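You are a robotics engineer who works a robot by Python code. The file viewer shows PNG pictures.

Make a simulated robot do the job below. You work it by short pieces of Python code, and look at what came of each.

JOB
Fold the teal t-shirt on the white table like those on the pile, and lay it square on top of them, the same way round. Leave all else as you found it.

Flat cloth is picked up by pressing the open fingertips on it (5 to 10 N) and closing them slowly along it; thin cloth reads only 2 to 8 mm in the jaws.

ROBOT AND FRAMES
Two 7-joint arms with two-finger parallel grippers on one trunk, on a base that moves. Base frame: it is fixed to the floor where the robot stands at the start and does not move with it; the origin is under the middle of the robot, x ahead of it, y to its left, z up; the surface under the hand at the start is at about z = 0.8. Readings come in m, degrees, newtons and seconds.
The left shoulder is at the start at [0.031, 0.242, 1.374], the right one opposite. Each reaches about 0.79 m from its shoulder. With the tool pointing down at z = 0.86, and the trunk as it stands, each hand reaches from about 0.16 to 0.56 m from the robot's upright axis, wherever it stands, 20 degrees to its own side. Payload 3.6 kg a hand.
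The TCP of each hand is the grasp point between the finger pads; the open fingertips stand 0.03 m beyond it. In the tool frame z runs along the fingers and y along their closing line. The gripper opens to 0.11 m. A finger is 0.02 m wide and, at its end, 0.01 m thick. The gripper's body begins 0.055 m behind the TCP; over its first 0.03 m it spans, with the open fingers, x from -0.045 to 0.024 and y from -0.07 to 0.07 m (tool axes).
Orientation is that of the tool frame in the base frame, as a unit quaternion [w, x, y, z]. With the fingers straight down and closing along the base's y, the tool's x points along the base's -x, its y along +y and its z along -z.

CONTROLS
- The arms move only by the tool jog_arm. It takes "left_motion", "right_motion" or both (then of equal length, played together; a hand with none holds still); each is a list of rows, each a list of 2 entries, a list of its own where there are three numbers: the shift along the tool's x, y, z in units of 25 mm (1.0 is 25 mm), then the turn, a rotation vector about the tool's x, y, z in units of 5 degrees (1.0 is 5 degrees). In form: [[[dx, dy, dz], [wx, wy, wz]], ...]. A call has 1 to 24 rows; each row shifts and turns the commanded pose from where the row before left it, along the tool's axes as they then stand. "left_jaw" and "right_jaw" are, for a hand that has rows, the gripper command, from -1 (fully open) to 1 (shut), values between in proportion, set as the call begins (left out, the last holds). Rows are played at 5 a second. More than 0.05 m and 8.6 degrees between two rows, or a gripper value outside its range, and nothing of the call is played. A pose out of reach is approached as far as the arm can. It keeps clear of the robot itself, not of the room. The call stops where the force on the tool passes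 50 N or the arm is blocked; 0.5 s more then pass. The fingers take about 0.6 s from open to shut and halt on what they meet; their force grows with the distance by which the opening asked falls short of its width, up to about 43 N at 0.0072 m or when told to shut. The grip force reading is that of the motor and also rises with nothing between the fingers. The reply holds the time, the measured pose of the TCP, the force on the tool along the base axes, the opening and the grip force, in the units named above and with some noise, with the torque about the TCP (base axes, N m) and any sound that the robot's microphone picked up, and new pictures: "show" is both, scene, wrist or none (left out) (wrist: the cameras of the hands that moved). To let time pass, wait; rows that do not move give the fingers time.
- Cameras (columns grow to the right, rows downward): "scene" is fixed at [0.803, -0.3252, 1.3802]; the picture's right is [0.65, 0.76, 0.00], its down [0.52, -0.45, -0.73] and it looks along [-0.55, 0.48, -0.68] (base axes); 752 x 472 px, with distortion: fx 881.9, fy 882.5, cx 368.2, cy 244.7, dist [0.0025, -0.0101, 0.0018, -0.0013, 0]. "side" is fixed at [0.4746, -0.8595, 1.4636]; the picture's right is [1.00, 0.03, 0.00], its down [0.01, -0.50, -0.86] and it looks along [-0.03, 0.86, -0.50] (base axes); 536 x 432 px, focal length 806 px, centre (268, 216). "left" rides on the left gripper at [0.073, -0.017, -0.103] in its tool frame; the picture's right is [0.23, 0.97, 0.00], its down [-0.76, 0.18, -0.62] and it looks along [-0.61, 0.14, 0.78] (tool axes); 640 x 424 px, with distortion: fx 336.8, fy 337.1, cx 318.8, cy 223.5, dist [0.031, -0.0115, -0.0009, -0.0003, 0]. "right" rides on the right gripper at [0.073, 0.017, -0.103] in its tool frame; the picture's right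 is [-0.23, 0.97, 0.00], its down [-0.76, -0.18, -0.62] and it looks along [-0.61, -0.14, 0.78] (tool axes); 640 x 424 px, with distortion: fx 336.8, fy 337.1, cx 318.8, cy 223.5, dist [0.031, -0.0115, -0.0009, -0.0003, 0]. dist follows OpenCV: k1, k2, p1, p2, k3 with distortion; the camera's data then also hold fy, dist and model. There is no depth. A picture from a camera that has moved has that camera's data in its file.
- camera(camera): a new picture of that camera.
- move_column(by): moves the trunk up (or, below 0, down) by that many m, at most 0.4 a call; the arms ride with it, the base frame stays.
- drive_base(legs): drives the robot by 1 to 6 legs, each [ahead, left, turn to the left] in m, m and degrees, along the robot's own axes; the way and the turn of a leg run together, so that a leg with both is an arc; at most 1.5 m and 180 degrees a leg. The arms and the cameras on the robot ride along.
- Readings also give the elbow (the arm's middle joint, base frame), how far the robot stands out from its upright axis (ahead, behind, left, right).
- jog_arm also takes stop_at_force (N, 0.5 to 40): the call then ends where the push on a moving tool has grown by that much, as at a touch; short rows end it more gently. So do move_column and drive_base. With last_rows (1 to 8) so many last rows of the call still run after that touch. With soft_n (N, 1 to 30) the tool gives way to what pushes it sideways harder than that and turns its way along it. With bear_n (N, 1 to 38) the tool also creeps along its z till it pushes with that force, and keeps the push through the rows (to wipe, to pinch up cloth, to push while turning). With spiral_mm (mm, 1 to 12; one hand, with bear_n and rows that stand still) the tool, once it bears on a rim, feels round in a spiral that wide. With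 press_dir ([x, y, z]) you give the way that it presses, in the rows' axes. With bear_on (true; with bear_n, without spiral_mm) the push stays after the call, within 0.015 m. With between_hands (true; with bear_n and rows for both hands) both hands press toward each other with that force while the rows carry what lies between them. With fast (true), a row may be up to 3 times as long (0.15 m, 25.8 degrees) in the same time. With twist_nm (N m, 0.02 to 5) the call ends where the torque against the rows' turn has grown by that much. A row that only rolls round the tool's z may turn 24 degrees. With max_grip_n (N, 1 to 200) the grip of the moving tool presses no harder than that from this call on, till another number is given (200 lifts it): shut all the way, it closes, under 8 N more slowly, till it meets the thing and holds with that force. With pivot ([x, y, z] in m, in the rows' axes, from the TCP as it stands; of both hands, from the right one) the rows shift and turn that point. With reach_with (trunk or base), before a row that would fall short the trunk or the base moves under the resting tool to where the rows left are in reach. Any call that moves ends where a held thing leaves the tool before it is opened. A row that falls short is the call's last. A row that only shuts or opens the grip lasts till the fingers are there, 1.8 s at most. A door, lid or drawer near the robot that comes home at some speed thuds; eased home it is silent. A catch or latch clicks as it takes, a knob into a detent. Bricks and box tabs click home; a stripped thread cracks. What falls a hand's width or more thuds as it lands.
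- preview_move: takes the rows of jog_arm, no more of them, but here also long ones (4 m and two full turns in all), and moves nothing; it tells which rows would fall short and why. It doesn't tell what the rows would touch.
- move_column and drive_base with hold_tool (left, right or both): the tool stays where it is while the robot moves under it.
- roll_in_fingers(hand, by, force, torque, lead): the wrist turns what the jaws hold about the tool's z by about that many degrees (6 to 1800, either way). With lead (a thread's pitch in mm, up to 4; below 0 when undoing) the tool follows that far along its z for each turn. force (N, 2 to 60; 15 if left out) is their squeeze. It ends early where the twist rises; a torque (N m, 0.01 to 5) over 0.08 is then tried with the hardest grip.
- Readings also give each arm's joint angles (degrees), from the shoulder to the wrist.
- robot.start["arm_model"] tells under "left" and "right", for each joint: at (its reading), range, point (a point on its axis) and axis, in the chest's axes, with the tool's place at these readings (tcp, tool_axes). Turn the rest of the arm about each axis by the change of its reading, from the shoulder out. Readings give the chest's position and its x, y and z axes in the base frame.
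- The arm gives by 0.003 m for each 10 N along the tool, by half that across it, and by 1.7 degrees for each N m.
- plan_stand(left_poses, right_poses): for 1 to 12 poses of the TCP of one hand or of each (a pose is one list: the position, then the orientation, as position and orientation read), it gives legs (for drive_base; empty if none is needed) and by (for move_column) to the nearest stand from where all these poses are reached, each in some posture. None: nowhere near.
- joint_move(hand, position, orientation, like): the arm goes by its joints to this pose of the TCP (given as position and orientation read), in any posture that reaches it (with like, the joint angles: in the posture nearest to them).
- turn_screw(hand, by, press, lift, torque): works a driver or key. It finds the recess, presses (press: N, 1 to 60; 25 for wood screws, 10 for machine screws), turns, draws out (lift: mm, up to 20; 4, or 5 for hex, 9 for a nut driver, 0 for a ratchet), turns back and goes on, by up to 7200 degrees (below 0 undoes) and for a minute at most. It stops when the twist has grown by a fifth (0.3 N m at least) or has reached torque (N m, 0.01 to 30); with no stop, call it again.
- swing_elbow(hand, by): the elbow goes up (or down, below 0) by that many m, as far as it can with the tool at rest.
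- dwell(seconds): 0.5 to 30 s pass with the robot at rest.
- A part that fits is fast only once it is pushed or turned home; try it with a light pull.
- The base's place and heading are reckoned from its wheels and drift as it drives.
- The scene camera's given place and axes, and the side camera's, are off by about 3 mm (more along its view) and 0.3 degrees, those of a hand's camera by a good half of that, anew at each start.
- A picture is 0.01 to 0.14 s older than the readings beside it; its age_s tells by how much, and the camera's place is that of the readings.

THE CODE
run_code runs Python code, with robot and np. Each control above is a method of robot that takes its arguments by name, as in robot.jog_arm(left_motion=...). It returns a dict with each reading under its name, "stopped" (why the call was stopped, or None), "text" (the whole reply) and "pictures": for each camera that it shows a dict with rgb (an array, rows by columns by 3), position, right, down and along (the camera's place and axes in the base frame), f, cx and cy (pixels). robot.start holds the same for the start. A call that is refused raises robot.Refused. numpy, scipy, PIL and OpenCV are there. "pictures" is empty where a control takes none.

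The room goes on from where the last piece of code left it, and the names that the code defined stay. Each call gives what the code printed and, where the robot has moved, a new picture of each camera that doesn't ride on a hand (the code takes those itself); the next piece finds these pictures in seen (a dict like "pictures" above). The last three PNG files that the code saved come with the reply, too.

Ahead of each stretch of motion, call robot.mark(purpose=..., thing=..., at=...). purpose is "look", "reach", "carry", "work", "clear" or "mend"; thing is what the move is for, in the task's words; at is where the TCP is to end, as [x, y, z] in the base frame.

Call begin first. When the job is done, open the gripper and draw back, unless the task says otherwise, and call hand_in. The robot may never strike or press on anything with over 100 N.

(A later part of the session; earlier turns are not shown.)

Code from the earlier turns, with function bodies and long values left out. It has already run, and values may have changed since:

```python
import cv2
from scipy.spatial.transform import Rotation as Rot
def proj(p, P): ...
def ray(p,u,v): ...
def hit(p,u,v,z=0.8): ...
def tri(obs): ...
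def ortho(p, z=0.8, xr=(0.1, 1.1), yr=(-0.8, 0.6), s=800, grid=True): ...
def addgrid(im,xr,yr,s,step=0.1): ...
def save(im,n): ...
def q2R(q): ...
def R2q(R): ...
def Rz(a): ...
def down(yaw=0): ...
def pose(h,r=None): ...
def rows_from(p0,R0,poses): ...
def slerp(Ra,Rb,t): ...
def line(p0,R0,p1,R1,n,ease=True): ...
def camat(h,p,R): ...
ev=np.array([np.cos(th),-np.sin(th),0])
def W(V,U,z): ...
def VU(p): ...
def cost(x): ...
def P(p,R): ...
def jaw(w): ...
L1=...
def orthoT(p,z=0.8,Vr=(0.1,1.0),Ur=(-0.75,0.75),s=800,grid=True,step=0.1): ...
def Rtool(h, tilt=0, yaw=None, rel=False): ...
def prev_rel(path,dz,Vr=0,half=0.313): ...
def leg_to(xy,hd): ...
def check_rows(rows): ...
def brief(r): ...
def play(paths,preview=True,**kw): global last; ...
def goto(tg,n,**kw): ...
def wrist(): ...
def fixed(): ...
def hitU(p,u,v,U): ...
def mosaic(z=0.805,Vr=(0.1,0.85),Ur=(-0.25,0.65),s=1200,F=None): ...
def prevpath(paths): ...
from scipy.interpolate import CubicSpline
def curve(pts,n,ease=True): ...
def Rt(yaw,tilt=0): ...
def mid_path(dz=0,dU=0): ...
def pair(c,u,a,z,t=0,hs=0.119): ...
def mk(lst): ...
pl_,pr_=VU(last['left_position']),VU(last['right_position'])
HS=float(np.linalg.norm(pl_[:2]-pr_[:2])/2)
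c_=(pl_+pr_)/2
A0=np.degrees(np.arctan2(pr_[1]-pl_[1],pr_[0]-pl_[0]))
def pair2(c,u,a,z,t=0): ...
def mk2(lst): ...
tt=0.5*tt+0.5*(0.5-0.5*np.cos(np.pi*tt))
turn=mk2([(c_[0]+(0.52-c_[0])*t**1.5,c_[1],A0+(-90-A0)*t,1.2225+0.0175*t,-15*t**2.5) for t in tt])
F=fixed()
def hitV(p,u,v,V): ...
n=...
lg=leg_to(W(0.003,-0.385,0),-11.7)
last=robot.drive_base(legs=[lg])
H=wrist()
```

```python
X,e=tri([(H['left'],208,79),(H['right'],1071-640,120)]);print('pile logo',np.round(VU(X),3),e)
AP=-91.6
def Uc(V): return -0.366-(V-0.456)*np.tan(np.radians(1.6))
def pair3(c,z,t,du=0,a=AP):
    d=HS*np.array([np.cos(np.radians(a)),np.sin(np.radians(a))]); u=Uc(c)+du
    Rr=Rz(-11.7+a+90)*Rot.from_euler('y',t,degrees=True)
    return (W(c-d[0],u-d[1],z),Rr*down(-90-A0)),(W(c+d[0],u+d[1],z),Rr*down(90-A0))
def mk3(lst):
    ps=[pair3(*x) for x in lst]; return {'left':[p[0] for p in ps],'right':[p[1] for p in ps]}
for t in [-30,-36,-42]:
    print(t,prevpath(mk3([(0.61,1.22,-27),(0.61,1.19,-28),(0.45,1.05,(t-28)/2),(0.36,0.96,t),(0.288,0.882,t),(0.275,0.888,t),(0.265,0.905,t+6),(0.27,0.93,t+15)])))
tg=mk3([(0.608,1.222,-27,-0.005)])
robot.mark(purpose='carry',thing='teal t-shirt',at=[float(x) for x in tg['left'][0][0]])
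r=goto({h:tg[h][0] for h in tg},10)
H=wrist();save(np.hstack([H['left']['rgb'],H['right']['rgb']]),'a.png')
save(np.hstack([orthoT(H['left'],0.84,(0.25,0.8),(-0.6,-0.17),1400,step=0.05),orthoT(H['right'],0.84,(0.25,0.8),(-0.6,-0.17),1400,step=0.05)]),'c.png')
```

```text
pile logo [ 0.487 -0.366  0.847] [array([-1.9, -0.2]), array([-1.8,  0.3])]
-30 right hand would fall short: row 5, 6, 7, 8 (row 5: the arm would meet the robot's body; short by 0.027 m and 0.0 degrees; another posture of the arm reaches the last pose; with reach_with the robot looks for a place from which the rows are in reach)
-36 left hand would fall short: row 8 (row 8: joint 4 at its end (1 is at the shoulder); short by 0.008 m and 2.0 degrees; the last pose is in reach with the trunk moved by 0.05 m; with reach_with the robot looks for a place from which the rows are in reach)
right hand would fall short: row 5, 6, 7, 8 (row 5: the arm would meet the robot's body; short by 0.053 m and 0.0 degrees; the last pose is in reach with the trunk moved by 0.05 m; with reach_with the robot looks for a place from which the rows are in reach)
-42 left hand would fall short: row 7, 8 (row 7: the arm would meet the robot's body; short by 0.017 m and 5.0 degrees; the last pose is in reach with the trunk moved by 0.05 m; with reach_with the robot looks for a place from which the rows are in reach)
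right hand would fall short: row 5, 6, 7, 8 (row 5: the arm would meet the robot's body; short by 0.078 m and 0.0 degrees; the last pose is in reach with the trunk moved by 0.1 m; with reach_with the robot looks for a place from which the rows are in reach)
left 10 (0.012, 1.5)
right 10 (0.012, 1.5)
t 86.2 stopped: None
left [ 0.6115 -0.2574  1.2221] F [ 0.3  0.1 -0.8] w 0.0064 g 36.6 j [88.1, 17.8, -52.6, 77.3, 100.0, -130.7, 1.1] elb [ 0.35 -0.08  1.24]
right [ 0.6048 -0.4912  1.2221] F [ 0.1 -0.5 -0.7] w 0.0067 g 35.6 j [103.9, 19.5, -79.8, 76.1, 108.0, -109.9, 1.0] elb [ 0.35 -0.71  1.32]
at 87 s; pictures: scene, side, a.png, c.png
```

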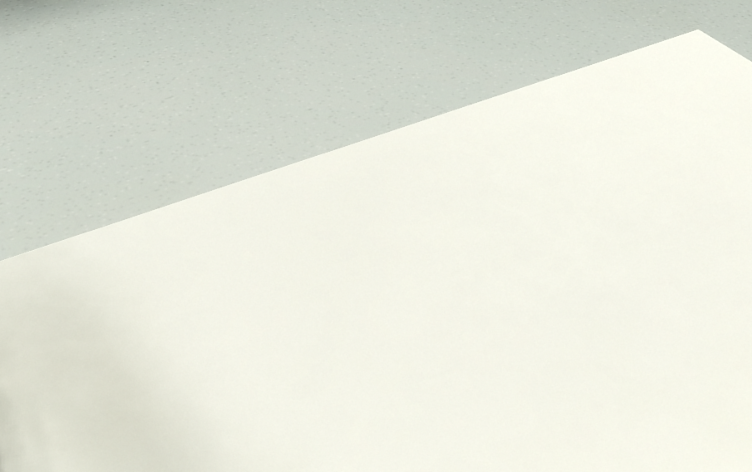

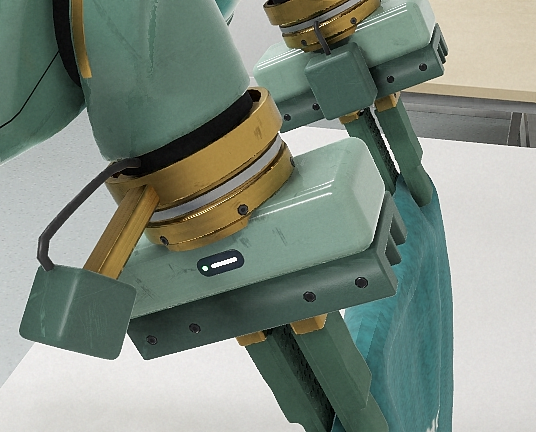

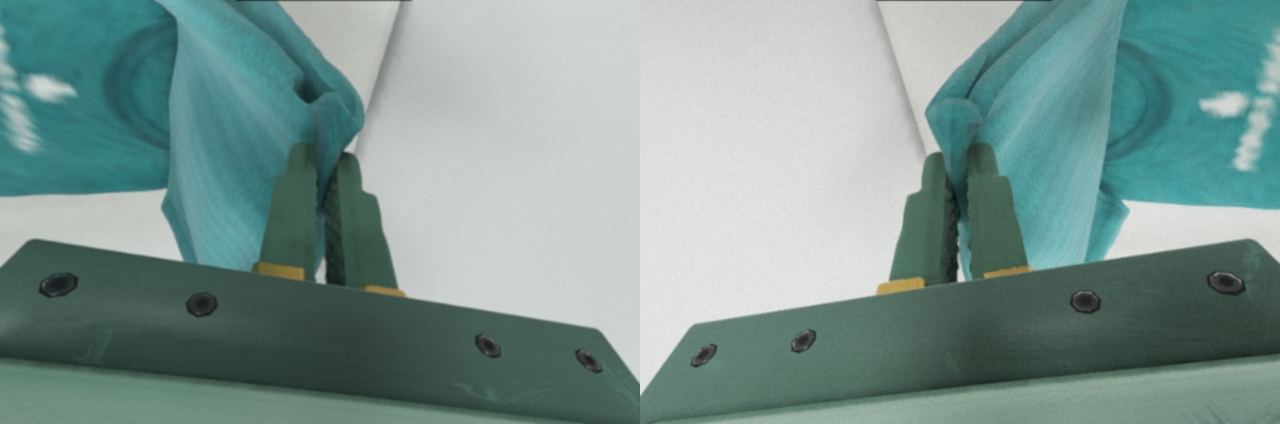

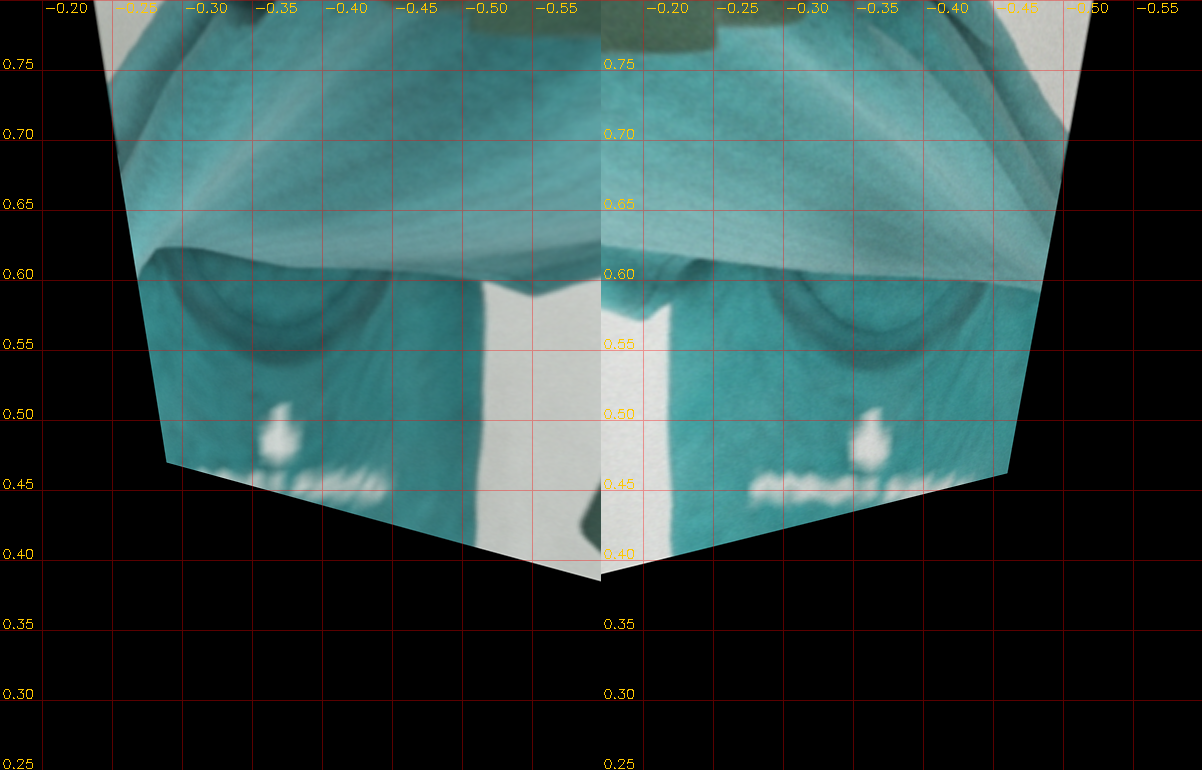

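```python
print(np.round(VU(hit(H['left'],162,207,0.885)),3),np.round(VU(hit(H['right'],490,208,0.885)),3))
X,e=tri([(H['left'],45,88),(H['right'],1228-640,104)]);print('pile logo',np.round(VU(X),3),e)
for dz in [0.08,0.12,0.16]:
  for t in [-32,-40]:
    print(dz,t,prevpath(mk3([(V,z-dz,tt) for V,z,tt in [(0.635,1.20,-27),(0.45,1.05,(t-28)/2),(0.36,0.96,t),(0.288,0.882,t),(0.275,0.888,t),(0.265,0.905,t+6),(0.27,0.93,t+15)]])))
```

```text
[ 0.587 -0.515  0.885] [ 0.568 -0.238  0.885]
pile logo [ 0.485 -0.366  0.849] [array([-2.4, -0. ]), array([-2.3, -0. ])]
0.08 -32 every row is in reach
0.08 -40 every row is in reach
0.12 -32 every row is in reach
0.12 -40 every row is in reach
0.16 -32 every row is in reach
0.16 -40 every row is in reach
at 87 s; pictures: scene, side
```

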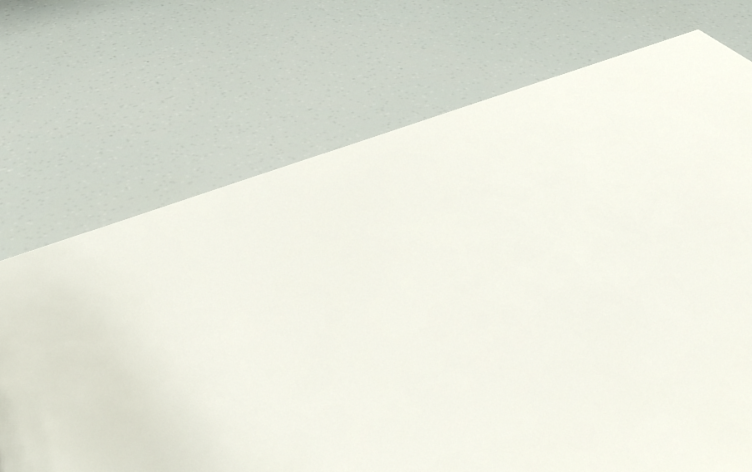

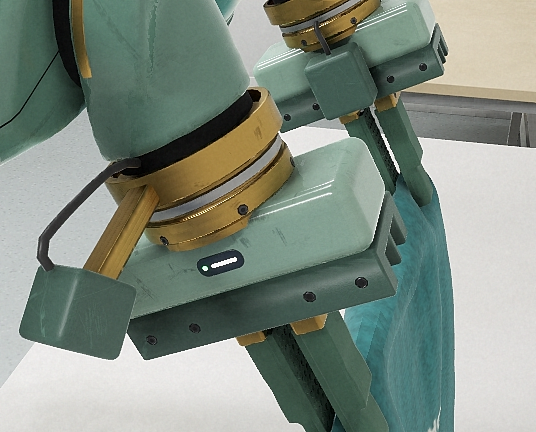

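```python
tg=mk3([(0.645,1.208,-28,-0.001)])
r=goto({h:tg[h][0] for h in tg},5)
last=robot.move_column(by=0.11,hold_tool='both');brief(last)
H=wrist();save(np.hstack([H['left']['rgb'],H['right']['rgb']]),'a.png')
c=curve([[0.645,0,1.208,-28],[0.632,0,1.18,-28.5],[0.58,0,1.14,-30],[0.47,0,1.045,-33],[0.37,0,0.955,-36],[0.29,0,0.886,-38]],24)
lay=mk3([(x[0],x[2],x[3]) for x in c])
print(np.round(c,3));print(prevpath(lay))
```

```text
left 5 (0.01, 0.3)
right 5 (0.01, 0.3)
t 88.6 stopped: None
left [ 0.6479 -0.2549  1.2077] F [ 0.5  0.3 -0.8] w 0.0064 g 36.2 j [87.1, 14.3, -50.7, 67.7, 89.1, -121.7, -11.2] elb [ 0.36 -0.09  1.24]
right [ 0.6412 -0.4905  1.2078] F [ 0.1 -0.5 -0.6] w 0.0067 g 36.1 j [101.2, 15.4, -78.6, 66.2, 101.0, -104.6, -7.1] elb [ 0.35 -0.69  1.3 ]
t 91.0 stopped: None
left [ 0.6481 -0.2556  1.2074] F [ 0.4  0.1 -0.8] w 0.0064 g 36.5 j [73.9, 14.0, -53.3, 64.7, 74.9, -104.6, -20.7] elb [ 0.33 -0.1   1.29]
right [ 0.6418 -0.4895  1.2074] F [ 0.2 -0.6 -0.5] w 0.0067 g 36.1 j [87.7, 14.4, -81.4, 63.1, 88.3, -91.3, -12.3] elb [ 0.34 -0.68  1.35]
[[  0.641   0.      1.197 -28.168]
 [  0.635   0.      1.186 -28.38 ]
 [  0.627   0.      1.174 -28.665]
 [  0.615   0.      1.162 -29.037]
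 [  0.599   0.      1.152 -29.485]
 [  0.581   0.      1.141 -29.978]
 [  0.562   0.      1.128 -30.476]
 [  0.544   0.      1.114 -30.968]
 [  0.525   0.      1.098 -31.457]
 [  0.507   0.      1.081 -31.949]
 [  0.489   0.      1.063 -32.454]
 [  0.471   0.      1.046 -32.983]
 [  0.452   0.      1.028 -33.543]
 [  0.433   0.      1.011 -34.118]
 [  0.415   0.      0.994 -34.69 ]
 [  0.396   0.      0.978 -35.239]
 [  0.379   0.      0.963 -35.749]
 [  0.362   0.      0.948 -36.209]
 [  0.347   0.      0.935 -36.616]
 [  0.333   0.      0.923 -36.975]
 [  0.32    0.      0.912 -37.29 ]
 [  0.308   0.      0.902 -37.565]
 [  0.298   0.      0.893 -37.801]
 [  0.29    0.      0.886 -38.   ]]
every row is in reach
at 92 s; pictures: scene, side, a.png
```

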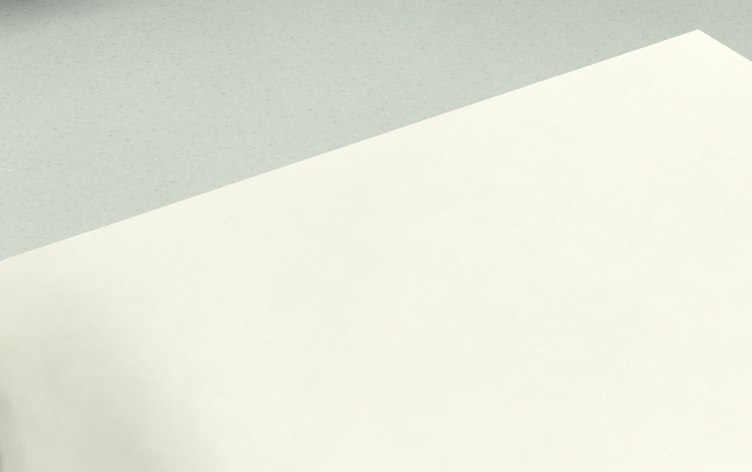

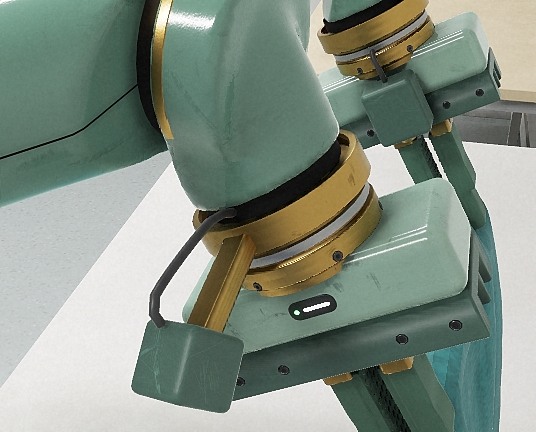

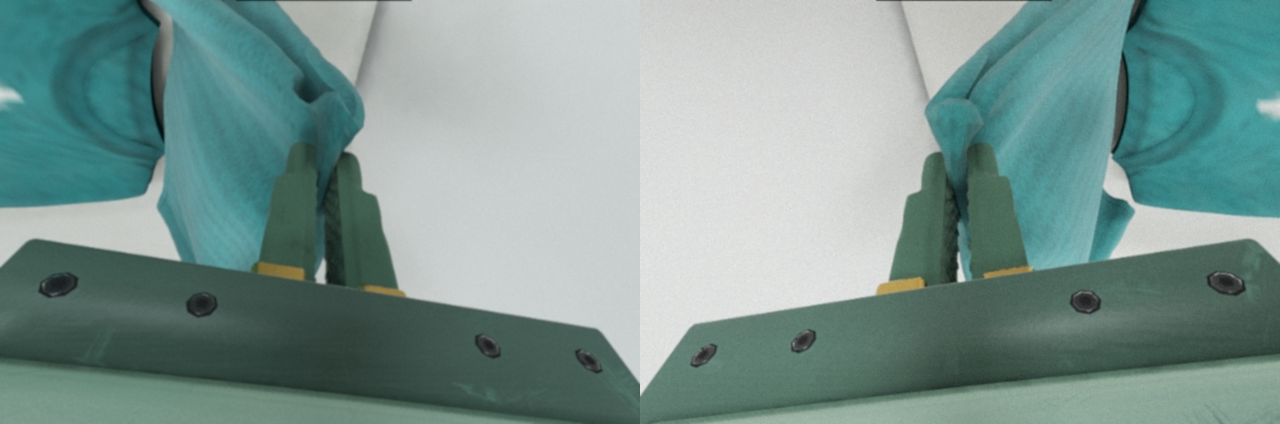

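```python
robot.mark(purpose='carry',thing='teal t-shirt, onto the pile',at=[float(x) for x in lay['left'][-1][0]])
r=play(lay)
H=wrist();save(np.hstack([H['left']['rgb'],H['right']['rgb']]),'a.png')
save(np.hstack([orthoT(H['left'],0.858,(0.2,0.75),(-0.6,-0.17),1400,step=0.05),orthoT(H['right'],0.858,(0.2,0.75),(-0.6,-0.17),1400,step=0.05)]),'c.png')
```

```text
left 24 (0.026, 0.6)
right 24 (0.026, 0.6)
t 96.9 stopped: None
left [ 0.2954 -0.2449  0.8887] F [5.1 0.7 8.2] w 0.0067 g 38.2 j [16.6, 38.5, -79.6, 112.7, 5.9, -84.7, 21.7] elb [0.1  0.02 1.12]
right [ 0.2871 -0.4798  0.8892] F [ 3.2 -1.1  5.2] w 0.007 g 37.2 j [43.1, 25.2, -112.2, 108.8, 25.6, -102.8, 53.1] elb [ 0.21 -0.74  1.15]
at 97 s; pictures: scene, side, a.png, c.png
```

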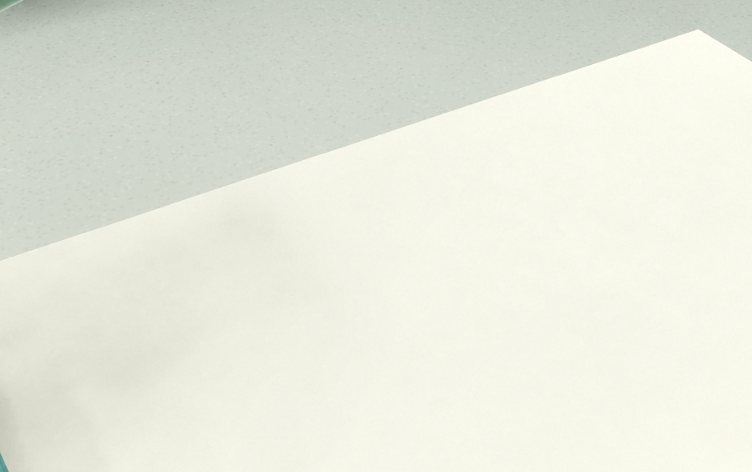

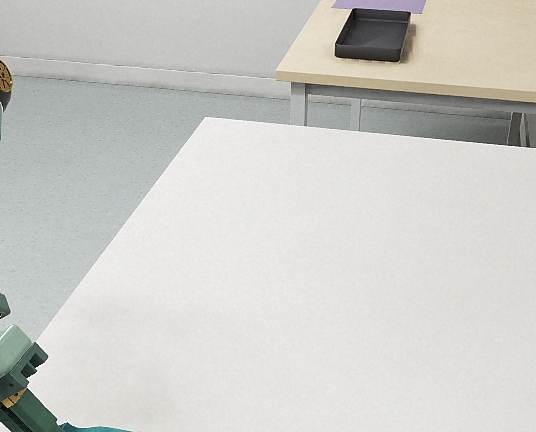

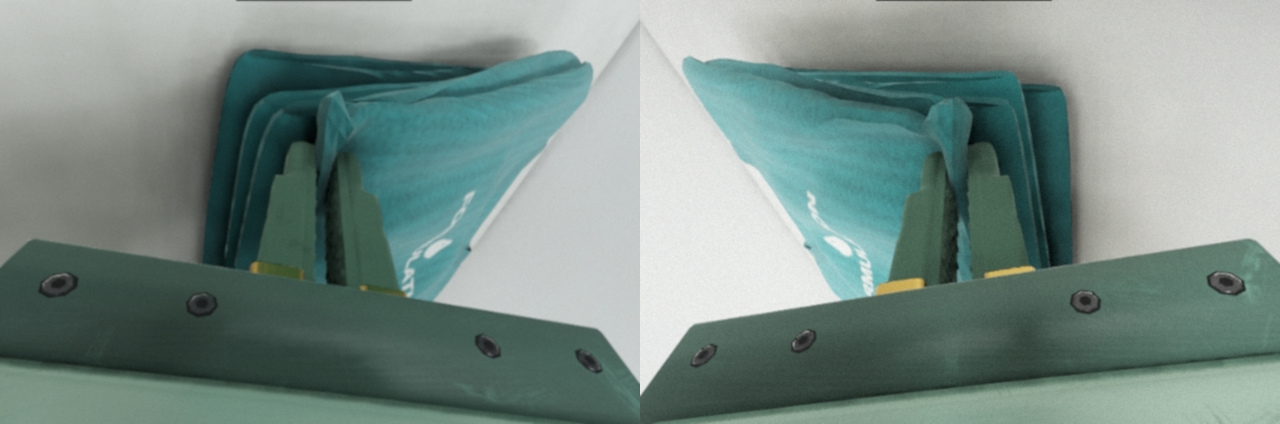

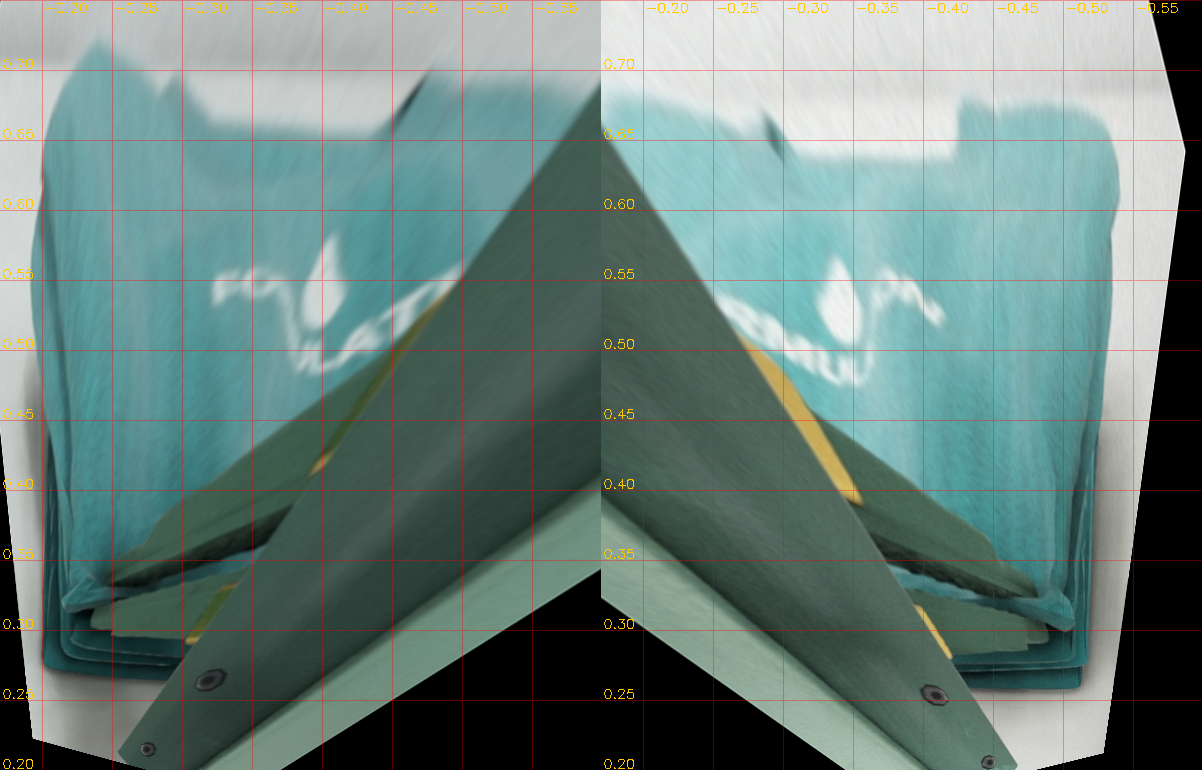

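```python
print(VU(H['left']['position']),VU(H['right']['position']))
X,e=tri([(H['left'],434,249),(H['right'],840-640,245)]);print('logo',np.round(VU(X),3),e)
a=cv2.resize(H['left']['rgb'][20:310,190:620],None,fx=3,fy=3,interpolation=cv2.INTER_CUBIC);save(a,'a.png')
b=cv2.resize(H['right']['rgb'][20:310,20:450],None,fx=3,fy=3,interpolation=cv2.INTER_CUBIC);save(b,'b.png')
for z in [0.845,0.853]:
    print(z,'pile top corner L',np.round(VU(hit(H['left'],272,112,z)),3),'R',np.round(VU(hit(H['right'],1010-640,105,z)),3))
for z in [0.865,0.875,0.885]:
    print(z,'shoulder L',np.round(VU(hit(H['left'],592,68,z)),3),'R',np.round(VU(hit(H['right'],684-640,64,z)),3),'tips',np.round(VU(hit(H['left'],473,247,z)),3),np.round(VU(hit(H['right'],805-640,245,z)),3))
```

```text
[ 0.21838305 -0.17035417  0.9574    ] [ 0.20837725 -0.55007271  0.9606    ]
logo [ 0.491 -0.367  0.871] [array([-1.4, -0.8]), array([-1.4,  0.8])]
0.845 pile top corner L [ 0.3   -0.227  0.845] R [ 0.289 -0.5    0.845]
0.853 pile top corner L [ 0.294 -0.223  0.853] R [ 0.283 -0.504  0.853]
0.865 shoulder L [ 0.631 -0.202  0.865] R [ 0.612 -0.536  0.865] tips [ 0.662 -0.445  0.865] [ 0.627 -0.311  0.865]
0.875 shoulder L [ 0.586 -0.199  0.875] R [ 0.57  -0.537  0.875] tips [ 0.614 -0.415  0.875] [ 0.583 -0.336  0.875]
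0.885 shoulder L [ 0.541 -0.195  0.885] R [ 0.527 -0.539  0.885] tips [ 0.566 -0.386  0.885] [ 0.54  -0.361  0.885]
at 97 s; pictures: a.png, b.png
```

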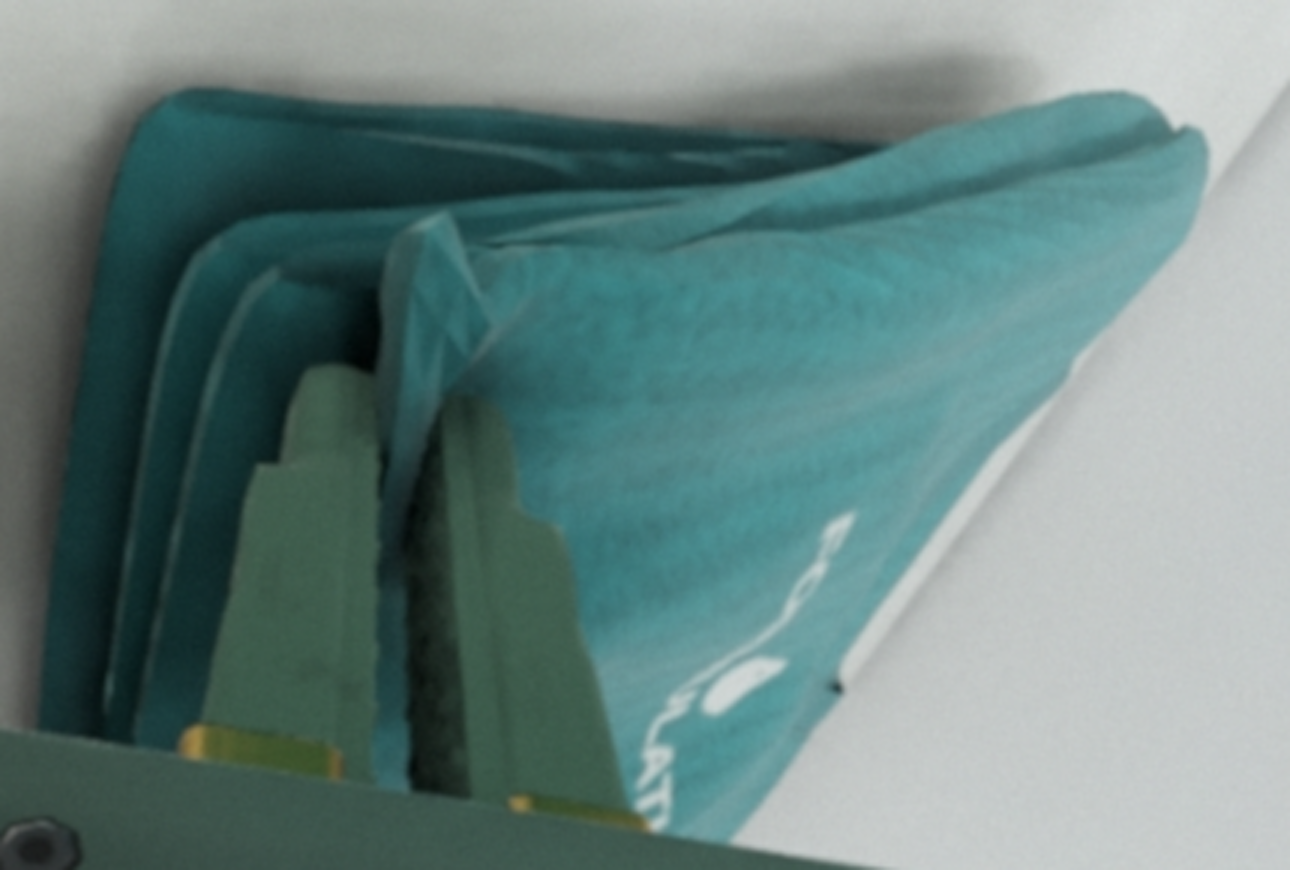

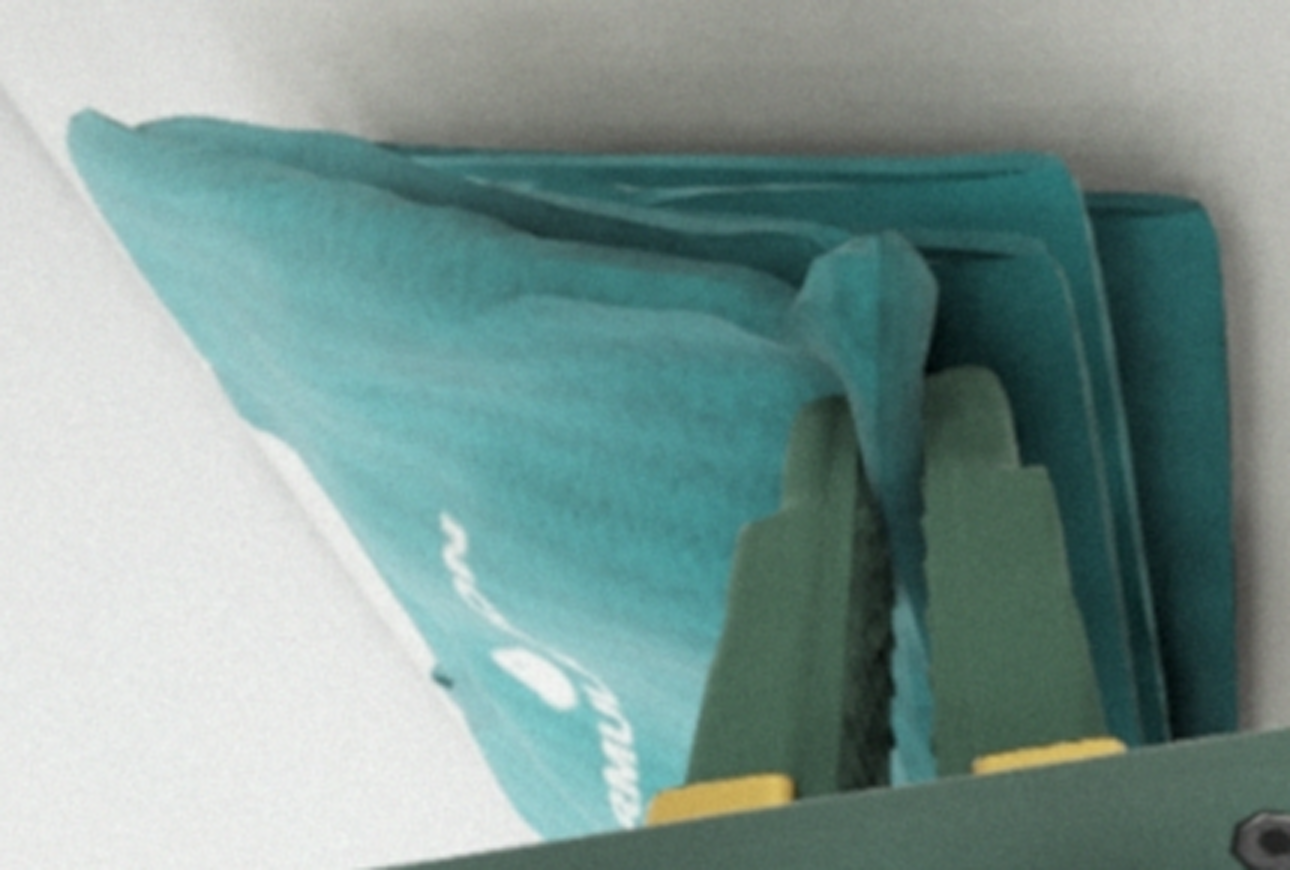

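```python
F=fixed()
a=cv2.resize(F['scene']['rgb'][412:472,0:60],None,fx=8,fy=8,interpolation=cv2.INTER_CUBIC)
b=cv2.resize(F['side']['rgb'][372:432,20:160],None,fx=8,fy=8,interpolation=cv2.INTER_CUBIC)
save(np.hstack([a,b]),'a.png')
for z in [0.855,0.87,0.885]:
    print(z,[np.round(VU(hit(F['scene'],*uv,z)),3).tolist() for uv in [(0,453),(8,471)]],[np.round(VU(hit(F['side'],*uv,z)),3).tolist() for uv in [(67,423),(100,427),(130,431)]])
# edges in hand cams
def L3(u,v): return (190+u/3,20+v/3)
def R3(u,v): return (20+u/3,20+v/3)
print('left lower half');
for uv in [(470,247),(700,200),(900,143),(1000,115),(1100,92),(1165,120)]: print(uv,np.round(VU(hit(H['left'],*L3(*uv),0.858)),3))
print('left upper half')
for uv in [(660,250),(850,225),(1000,185),(1180,130),(1208,160)]: print(uv,np.round(VU(hit(H['left'],*L3(*uv),0.872)),3))
print('right lower half')
for uv in [(830,235),(640,215),(480,175),(350,135),(190,118)]: print(uv,np.round(VU(hit(H['right'],*R3(*uv),0.858)),3))
print('right upper half')
for uv in [(780,280),(530,238),(330,170),(90,110),(68,130)]: print(uv,np.round(VU(hit(H['right'],*R3(*uv),0.872)),3))
```

```text
0.855 [[0.42, -0.208, 0.855], [0.438, -0.206, 0.855]] [[0.294, -0.195, 0.855], [0.329, -0.192, 0.855], [0.361, -0.191, 0.855]]
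0.87 [[0.433, -0.207, 0.87], [0.45, -0.205, 0.87]] [[0.302, -0.209, 0.87], [0.337, -0.206, 0.87], [0.368, -0.204, 0.87]]
0.885 [[0.445, -0.205, 0.885], [0.462, -0.204, 0.885]] [[0.311, -0.222, 0.885], [0.344, -0.22, 0.885], [0.375, -0.218, 0.885]]
left lower half
(470, 247) [ 0.329 -0.219  0.858]
(700, 200) [ 0.383 -0.214  0.858]
(900, 143) [ 0.446 -0.204  0.858]
(1000, 115) [ 0.487 -0.198  0.858]
(1100, 92) [ 0.539 -0.192  0.858]
(1165, 120) [ 0.604 -0.198  0.858]
left upper half
(660, 250) [ 0.354 -0.215  0.872]
(850, 225) [ 0.411 -0.214  0.872]
(1000, 185) [ 0.47  -0.208  0.872]
(1180, 130) [ 0.567 -0.196  0.872]
(1208, 160) [ 0.613 -0.204  0.872]
right lower half
(830, 235) [ 0.317 -0.508  0.858]
(640, 215) [ 0.36  -0.51   0.858]
(480, 175) [ 0.405 -0.518  0.858]
(350, 135) [ 0.45  -0.526  0.858]
(190, 118) [ 0.534 -0.534  0.858]
right upper half
(780, 280) [ 0.314 -0.507  0.872]
(530, 238) [ 0.372 -0.512  0.872]
(330, 170) [ 0.433 -0.524  0.872]
(90, 110) [ 0.554 -0.541  0.872]
(68, 130) [ 0.585 -0.537  0.872]
at 99 s; pictures: a.png
```

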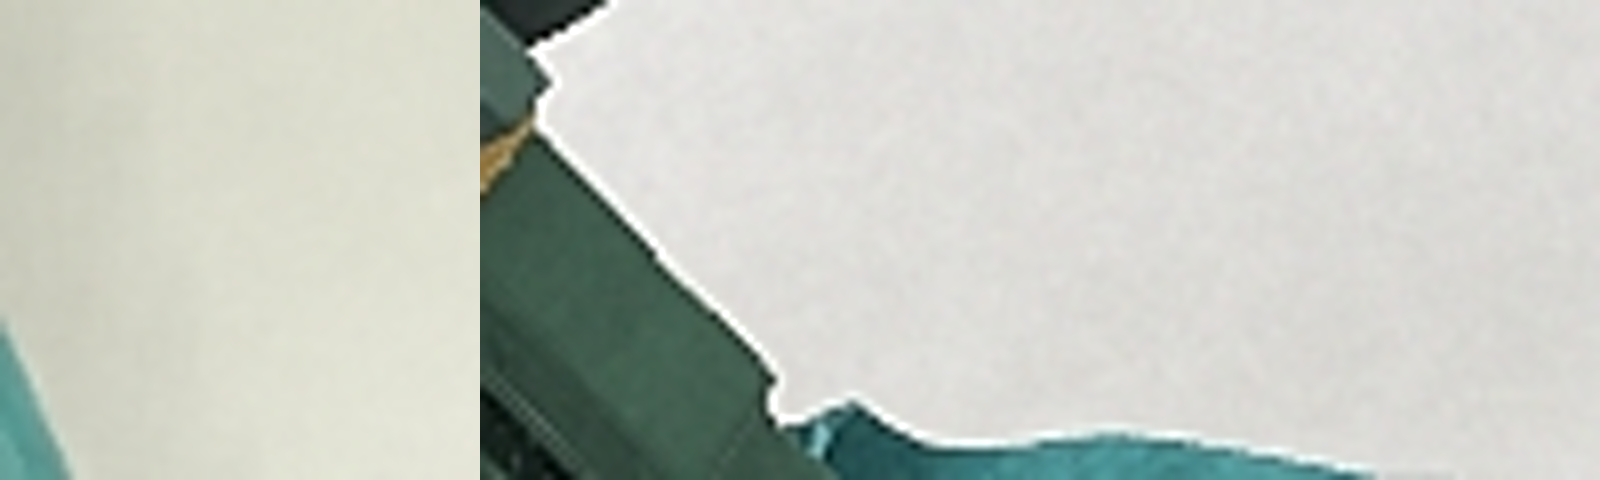

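```python
U0=VU(list(last['robot x, y, heading'][:2])+[0]);print(U0)
def gp(c,u,a,z,t=0,hs=0.117,lean=0):
    # pair of hands, right hand at +d; t = lean along the cloth (neg: toward the fold side), lean = apart
    d=hs*np.array([np.cos(np.radians(a)),np.sin(np.radians(a))])
    B=Rz(-11.7+a+90)*Rot.from_euler('y',t,degrees=True)
    return (W(c-d[0],u-d[1],z),B*Rot.from_euler('x',-lean,degrees=True)*down(-90)),(W(c+d[0],u+d[1],z),B*Rot.from_euler('x',lean,degrees=True)*down(90))
def mkg(lst):
    ps=[gp(*x) for x in lst]; return {'left':[p[0] for p in ps],'right':[p[1] for p in ps]}
u=U0[1]
for hs in [0.06,0.07,0.08]:
  for lean in [0,7]:
    print(hs,lean,prevpath(mkg([(0.45,u,-90,1.05,-30,0.117,0),(0.6,u,-90,1.22,-28,hs,lean),(0.30,u,-90,0.90,-35,hs,lean),(0.5,u,-90,1.24,-10,hs,lean),(0.46,u,-45,1.24,0,hs,lean),(0.43,u,0,1.23,0,hs,lean),(0.39,u,0,1.0,0,hs,lean),(0.38,u,0,0.92,0,hs,lean)])))
```

```text
[-0.00603629 -0.38951715  0.        ]
0.06 0 every row is in reach
0.06 7 every row is in reach
0.07 0 every row is in reach
0.07 7 every row is in reach
0.08 0 every row is in reach
0.08 7 every row is in reach
at 99 s; pictures: scene, side
```

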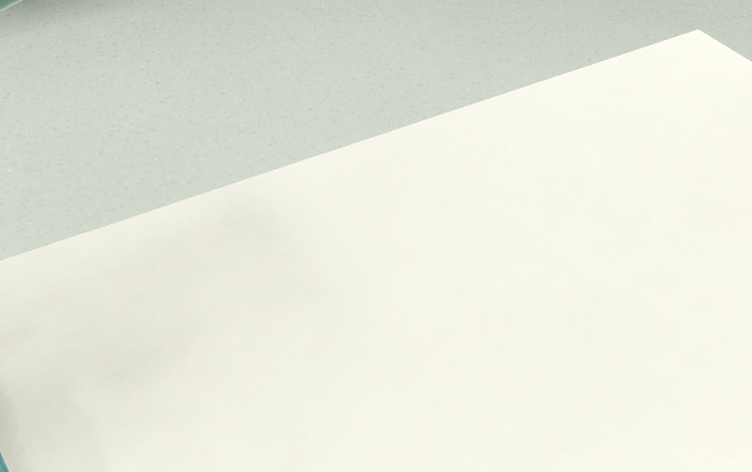

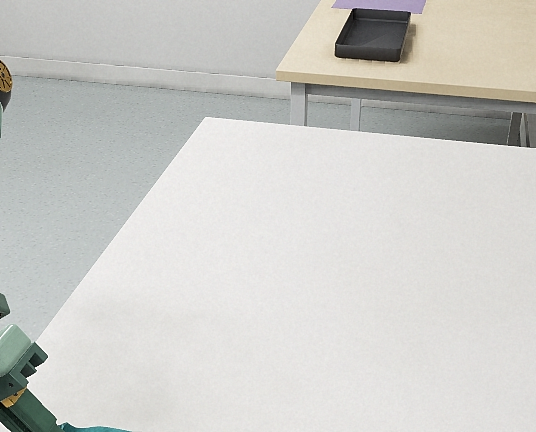

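```python
import shutil,importlib.util,os,scipy
print([ (c,shutil.which(c)) for c in ['gcc','cc','clang','g++']])
print([(m,importlib.util.find_spec(m) is not None) for m in ['numba','matplotlib']],os.cpu_count(),scipy.__version__,np.__version__)
```

```text
[('gcc', None), ('cc', None), ('clang', None), ('g++', None)]
[('numba', False), ('matplotlib', False)] 2 1.16.1 2.3.5
at 99 s; pictures: none, as the robot has not moved
```

```python
def tn(n):
    t=np.arange(1,n+1)/n; return 0.5*t+0.5*(0.5-0.5*np.cos(np.pi*t))
def gp2(c,u,a,z,t=0):
    l,r=gp(c,u,a,z,t,HS); k=Rot.from_euler('z',A0,degrees=True)   # keep the yaw the fingers had at the pinch
    return (l[0],l[1]*k),(r[0],r[1]*k)
def mkg2(lst):
    ps=[gp2(*x) for x in lst]; return {'left':[p[0] for p in ps],'right':[p[1] for p in ps]}
def curveN(pts,n):
    pts=np.array(pts,float); sc=np.array([1,1,0.002,1,0.001]); d=np.r_[0,np.cumsum(np.linalg.norm(np.diff(pts*sc,axis=0),axis=1))]; d/=d[-1]
    return CubicSpline(d,pts,bc_type='natural')(tn(n))
print(np.degrees((gp2(0.29,-0.362,-91.6,0.886,-38)[0][1].inv()*lay['left'][-1][1]).as_rotvec()))
up=curveN([[0.291,-0.362,-91.6,0.889,-38],[0.33,-0.362,-91.6,0.96,-34],[0.44,-0.362,-91,1.10,-25],[0.50,-0.36,-90,1.245,-14]],20)
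u=U0[1]
for ur in [0.12,0.16,0.2]:
    tr=[[0.49,u+0.05,-70,1.25,-12],[0.45,u+ur*0.6,-40,1.25,-15],[0.41,u+ur,0,1.24,-20],[0.41,u+ur,0,1.17,-20],[0.42,u+ur/2,0,1.08,-12],[0.435,u-0.0,0,0.99,-5],[0.435,u-0.03,0,0.97,0]]
    print(ur,prevpath(mkg2([list(x) for x in up[3::4]]+tr)))
```

```text
[-6.36110936e-15 -3.18055468e-15  1.35173574e-14]
0.12 right hand would fall short: row 11, 12 (row 11: the arm is stretched; short by 0.012 m and 1.0 degrees; the last pose is in reach with the trunk moved by -0.15 m; with reach_with the robot looks for a place from which the rows are in reach)
0.16 right hand would fall short: row 8, 9, 11, 12 (row 8: joint 2 at its end (1 is at the shoulder); short by 0.01 m and 3.0 degrees; the last pose is in reach with the trunk moved by -0.15 m; with reach_with the robot looks for a place from which the rows are in reach)
0.2 right hand would fall short: row 8, 9, 10, 11, 12 (row 8: joint 2 at its end (1 is at the shoulder); short by 0.05 m and 13.0 degrees; the last pose is in reach with the trunk moved by -0.15 m; with reach_with the robot looks for a place from which the rows are in reach)
at 99 s; pictures: scene, side
```

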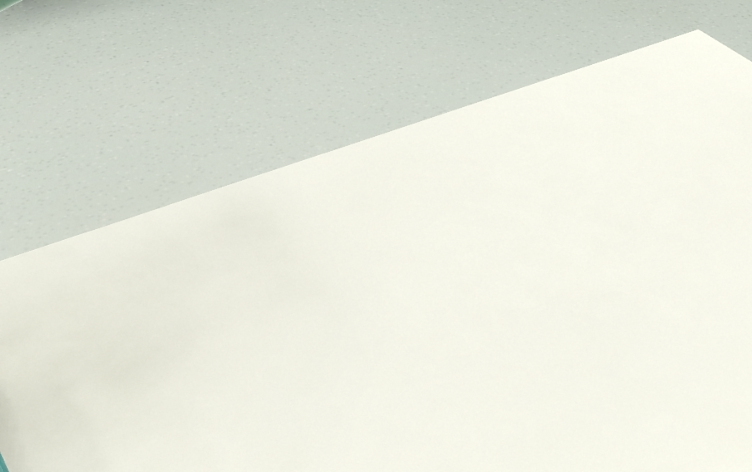

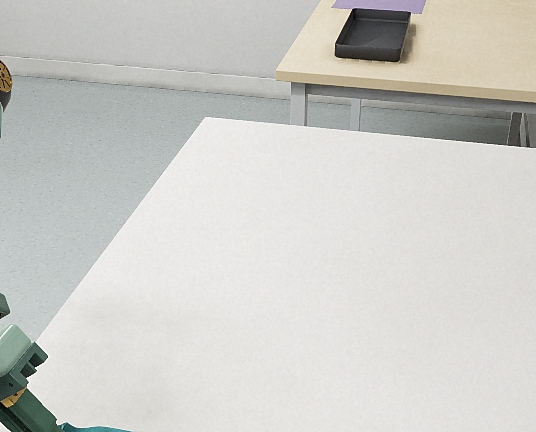

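```python
robot.mark(purpose='mend',thing='teal t-shirt, spread too wide on the pile: take it back to the table',at=[float(x) for x in W(0.30,0.0,1.245)])
up=curveN([[0.291,-0.362,-91.6,0.889,-38],[0.33,-0.362,-91.6,0.96,-34],[0.44,-0.362,-91,1.10,-25],[0.50,-0.36,-90,1.25,-14]],20)
r=play(mkg2([list(x) for x in up]))
if r:
    tr=curveN([[0.50,-0.36,-90,1.25,-14],[0.465,u+0.075,-48,1.25,-16],[0.41,u+0.125,-5,1.245,-20]],18)
    r=play(mkg2([list(x) for x in tr]))
H=wrist();save(np.hstack([H['left']['rgb'],H['right']['rgb']]),'a.png')
if r:
    lg=leg_to(W(0.0,-0.12,0),-11.7);print(lg)
    last=robot.drive_base(legs=[lg]);brief(last);print(last['robot x, y, heading'])
```

```text
left 20 (0.027, 1.7)
right 20 (0.027, 1.6)
t 104.1 stopped: None
left [ 0.5046 -0.2431  1.2429] F [-0.   0.1 -0.9] w 0.0061 g 35.6 j [76.5, 28.1, -58.6, 95.8, 118.3, -137.8, 20.2] elb [ 0.31 -0.02  1.31]
right [ 0.5037 -0.4772  1.2451] F [-0.  -0.3 -0.5] w 0.0064 g 35.4 j [92.3, 23.3, -80.7, 91.3, 116.7, -115.9, 14.1] elb [ 0.33 -0.73  1.38]
left 18 (0.016, 6.1)
right 18 (0.016, 6.1)
t 108.5 stopped: None
left [ 0.2936 -0.2541  1.2448] F [ 0.6 -0.1 -1. ] w 0.0061 g 35.5 j [114.5, 26.3, -101.7, 128.5, 147.0, -119.0, 134.9] elb [ 0.3  -0.04  1.48]
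right [ 0.5257 -0.2742  1.2445] F [-0.3 -0.2 -0.2] w 0.0064 g 34.5 j [84.6, -11.7, -60.0, 46.6, 108.6, -109.4, -87.1] elb [ 0.33 -0.54  1.35]
[0.005663771413874313, 0.2695478652324214, 0.20000000000000107]
t 111.8 stopped: None
left [0.3005 0.0184 1.2447] F [ 0.3  0.1 -1.4] w 0.0061 g 36.1 j [114.5, 26.3, -101.7, 128.5, 147.0, -119.0, 134.8] elb [0.31 0.24 1.48]
right [ 5.3270e-01 -1.2000e-03  1.2441e+00] F [-0.2 -0.  -0.1] w 0.0064 g 35.2 j [84.6, -11.6, -60.0, 46.6, 108.6, -109.4, -87.1] elb [ 0.33 -0.27  1.35]
[-0.0178, -0.118, -11.8]
at 112 s; pictures: scene, side, a.png
```

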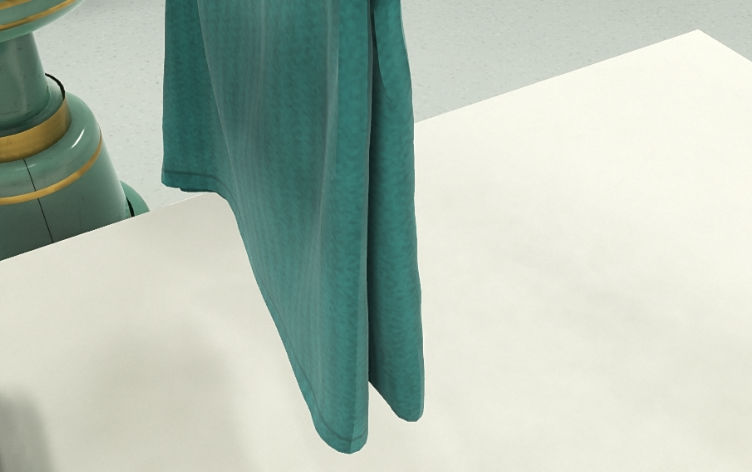

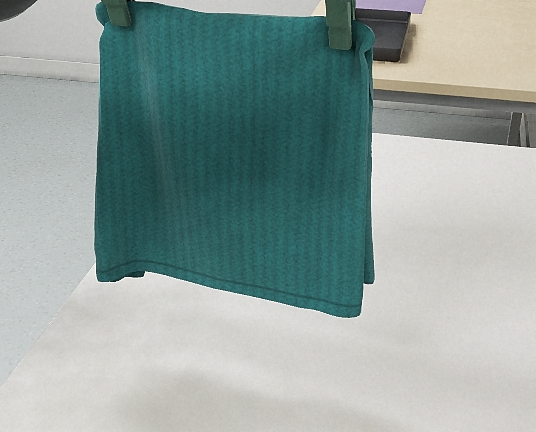

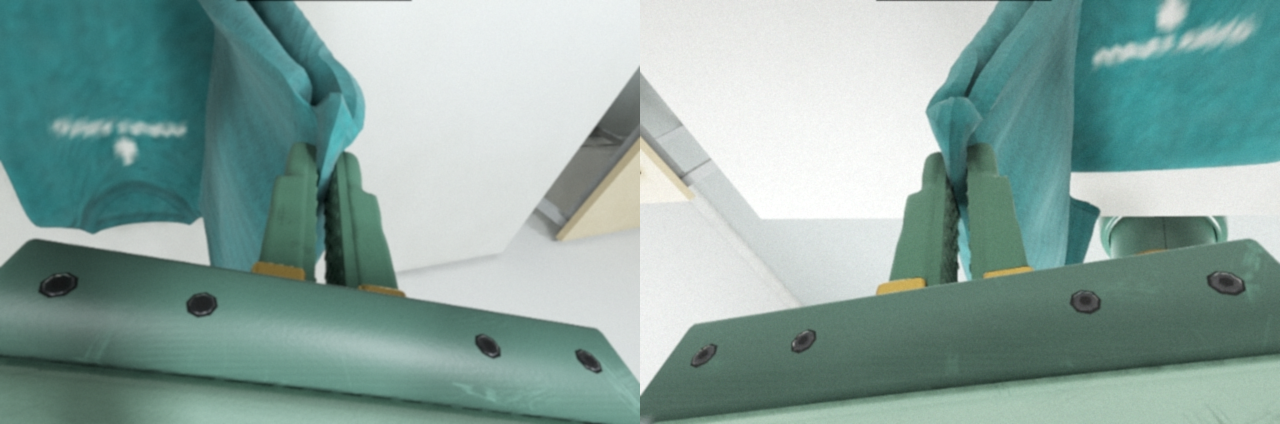

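```python
u=VU(list(last['robot x, y, heading'][:2])+[0])[1]
last=robot.move_column(by=-0.07);brief(last)
pl_,pr_=VU(last['left_position']),VU(last['right_position']);c_=(pl_+pr_)/2
ly=curveN([[c_[0],c_[1],-5,c_[2],-20],[0.42,u+0.05,-4,1.085,-14],[0.425,u-0.035,-3,0.985,-8]],13)
r=play(mkg2([list(x) for x in ly]))
print(np.round(c_,3),u)
```

```text
t 115.4 stopped: None
left [0.2998 0.0178 1.1756] F [ 0.3  0.1 -1.4] w 0.0061 g 36.1 j [141.5, 16.4, -124.3, 130.5, 143.7, -84.9, 110.6] elb [0.26 0.19 1.52]
right [ 0.5321 -0.0019  1.1752] F [-0.4 -0.2 -0.4] w 0.0064 g 34.6 j [80.8, -13.0, -49.7, 52.0, 101.9, -118.4, -81.3] elb [ 0.34 -0.27  1.26]
left 13 (0.025, 1.2)
right 13 (0.024, 1.2)
t 119.3 stopped: None
left [ 0.3074 -0.1481  0.9844] F [ 0.2 -0.3 -0.4] w 0.0061 g 35.4 j [104.1, -8.9, -125.0, 103.3, 115.0, -70.6, 123.7] elb [0.35 0.05 1.35]
right [ 0.5413 -0.1608  0.9842] F [-0.2 -0.   0. ] w 0.0064 g 35.5 j [60.2, 6.3, -55.2, 63.8, 89.3, -113.0, -96.4] elb [ 0.32 -0.37  1.15]
[0.416 0.008 1.175] -0.11915790551071427
at 119 s; pictures: scene, side
```

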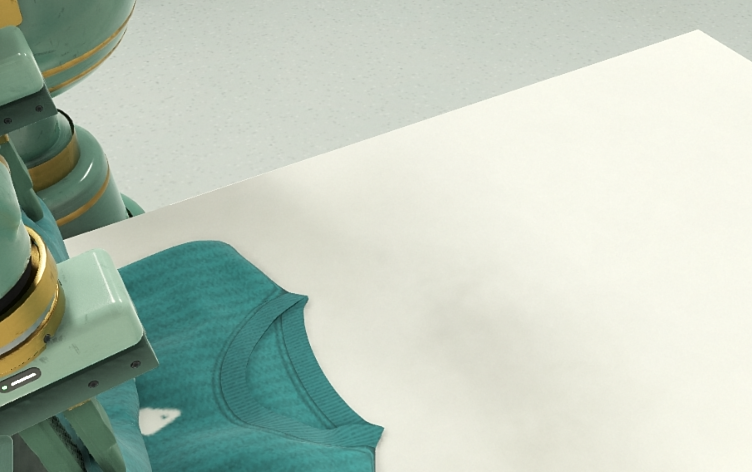

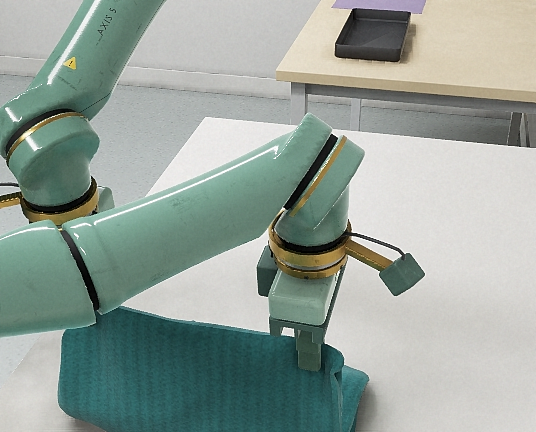

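```python
F=fixed();H=wrist()
save(np.hstack([H['left']['rgb'],H['right']['rgb']]),'a.png')
o=orthoT(F['scene'],0.807,(0.2,0.62),(-0.15,0.2),2400,grid=False)
g=o[...,1].astype(float); g=cv2.GaussianBlur(g,(0,0),3); g=np.clip((g-95)*3.5,0,255).astype(np.uint8)
save(np.hstack([addgrid(o,(0.2,0.62),(-0.15,0.2),2400,0.05),np.dstack([g]*3)]),'b.png')
save(cv2.resize(F['side']['rgb'][280:432,40:400],None,fx=4,fy=4,interpolation=cv2.INTER_CUBIC),'c.png')
```

```text
at 119 s; pictures: a.png, b.png, c.png
```

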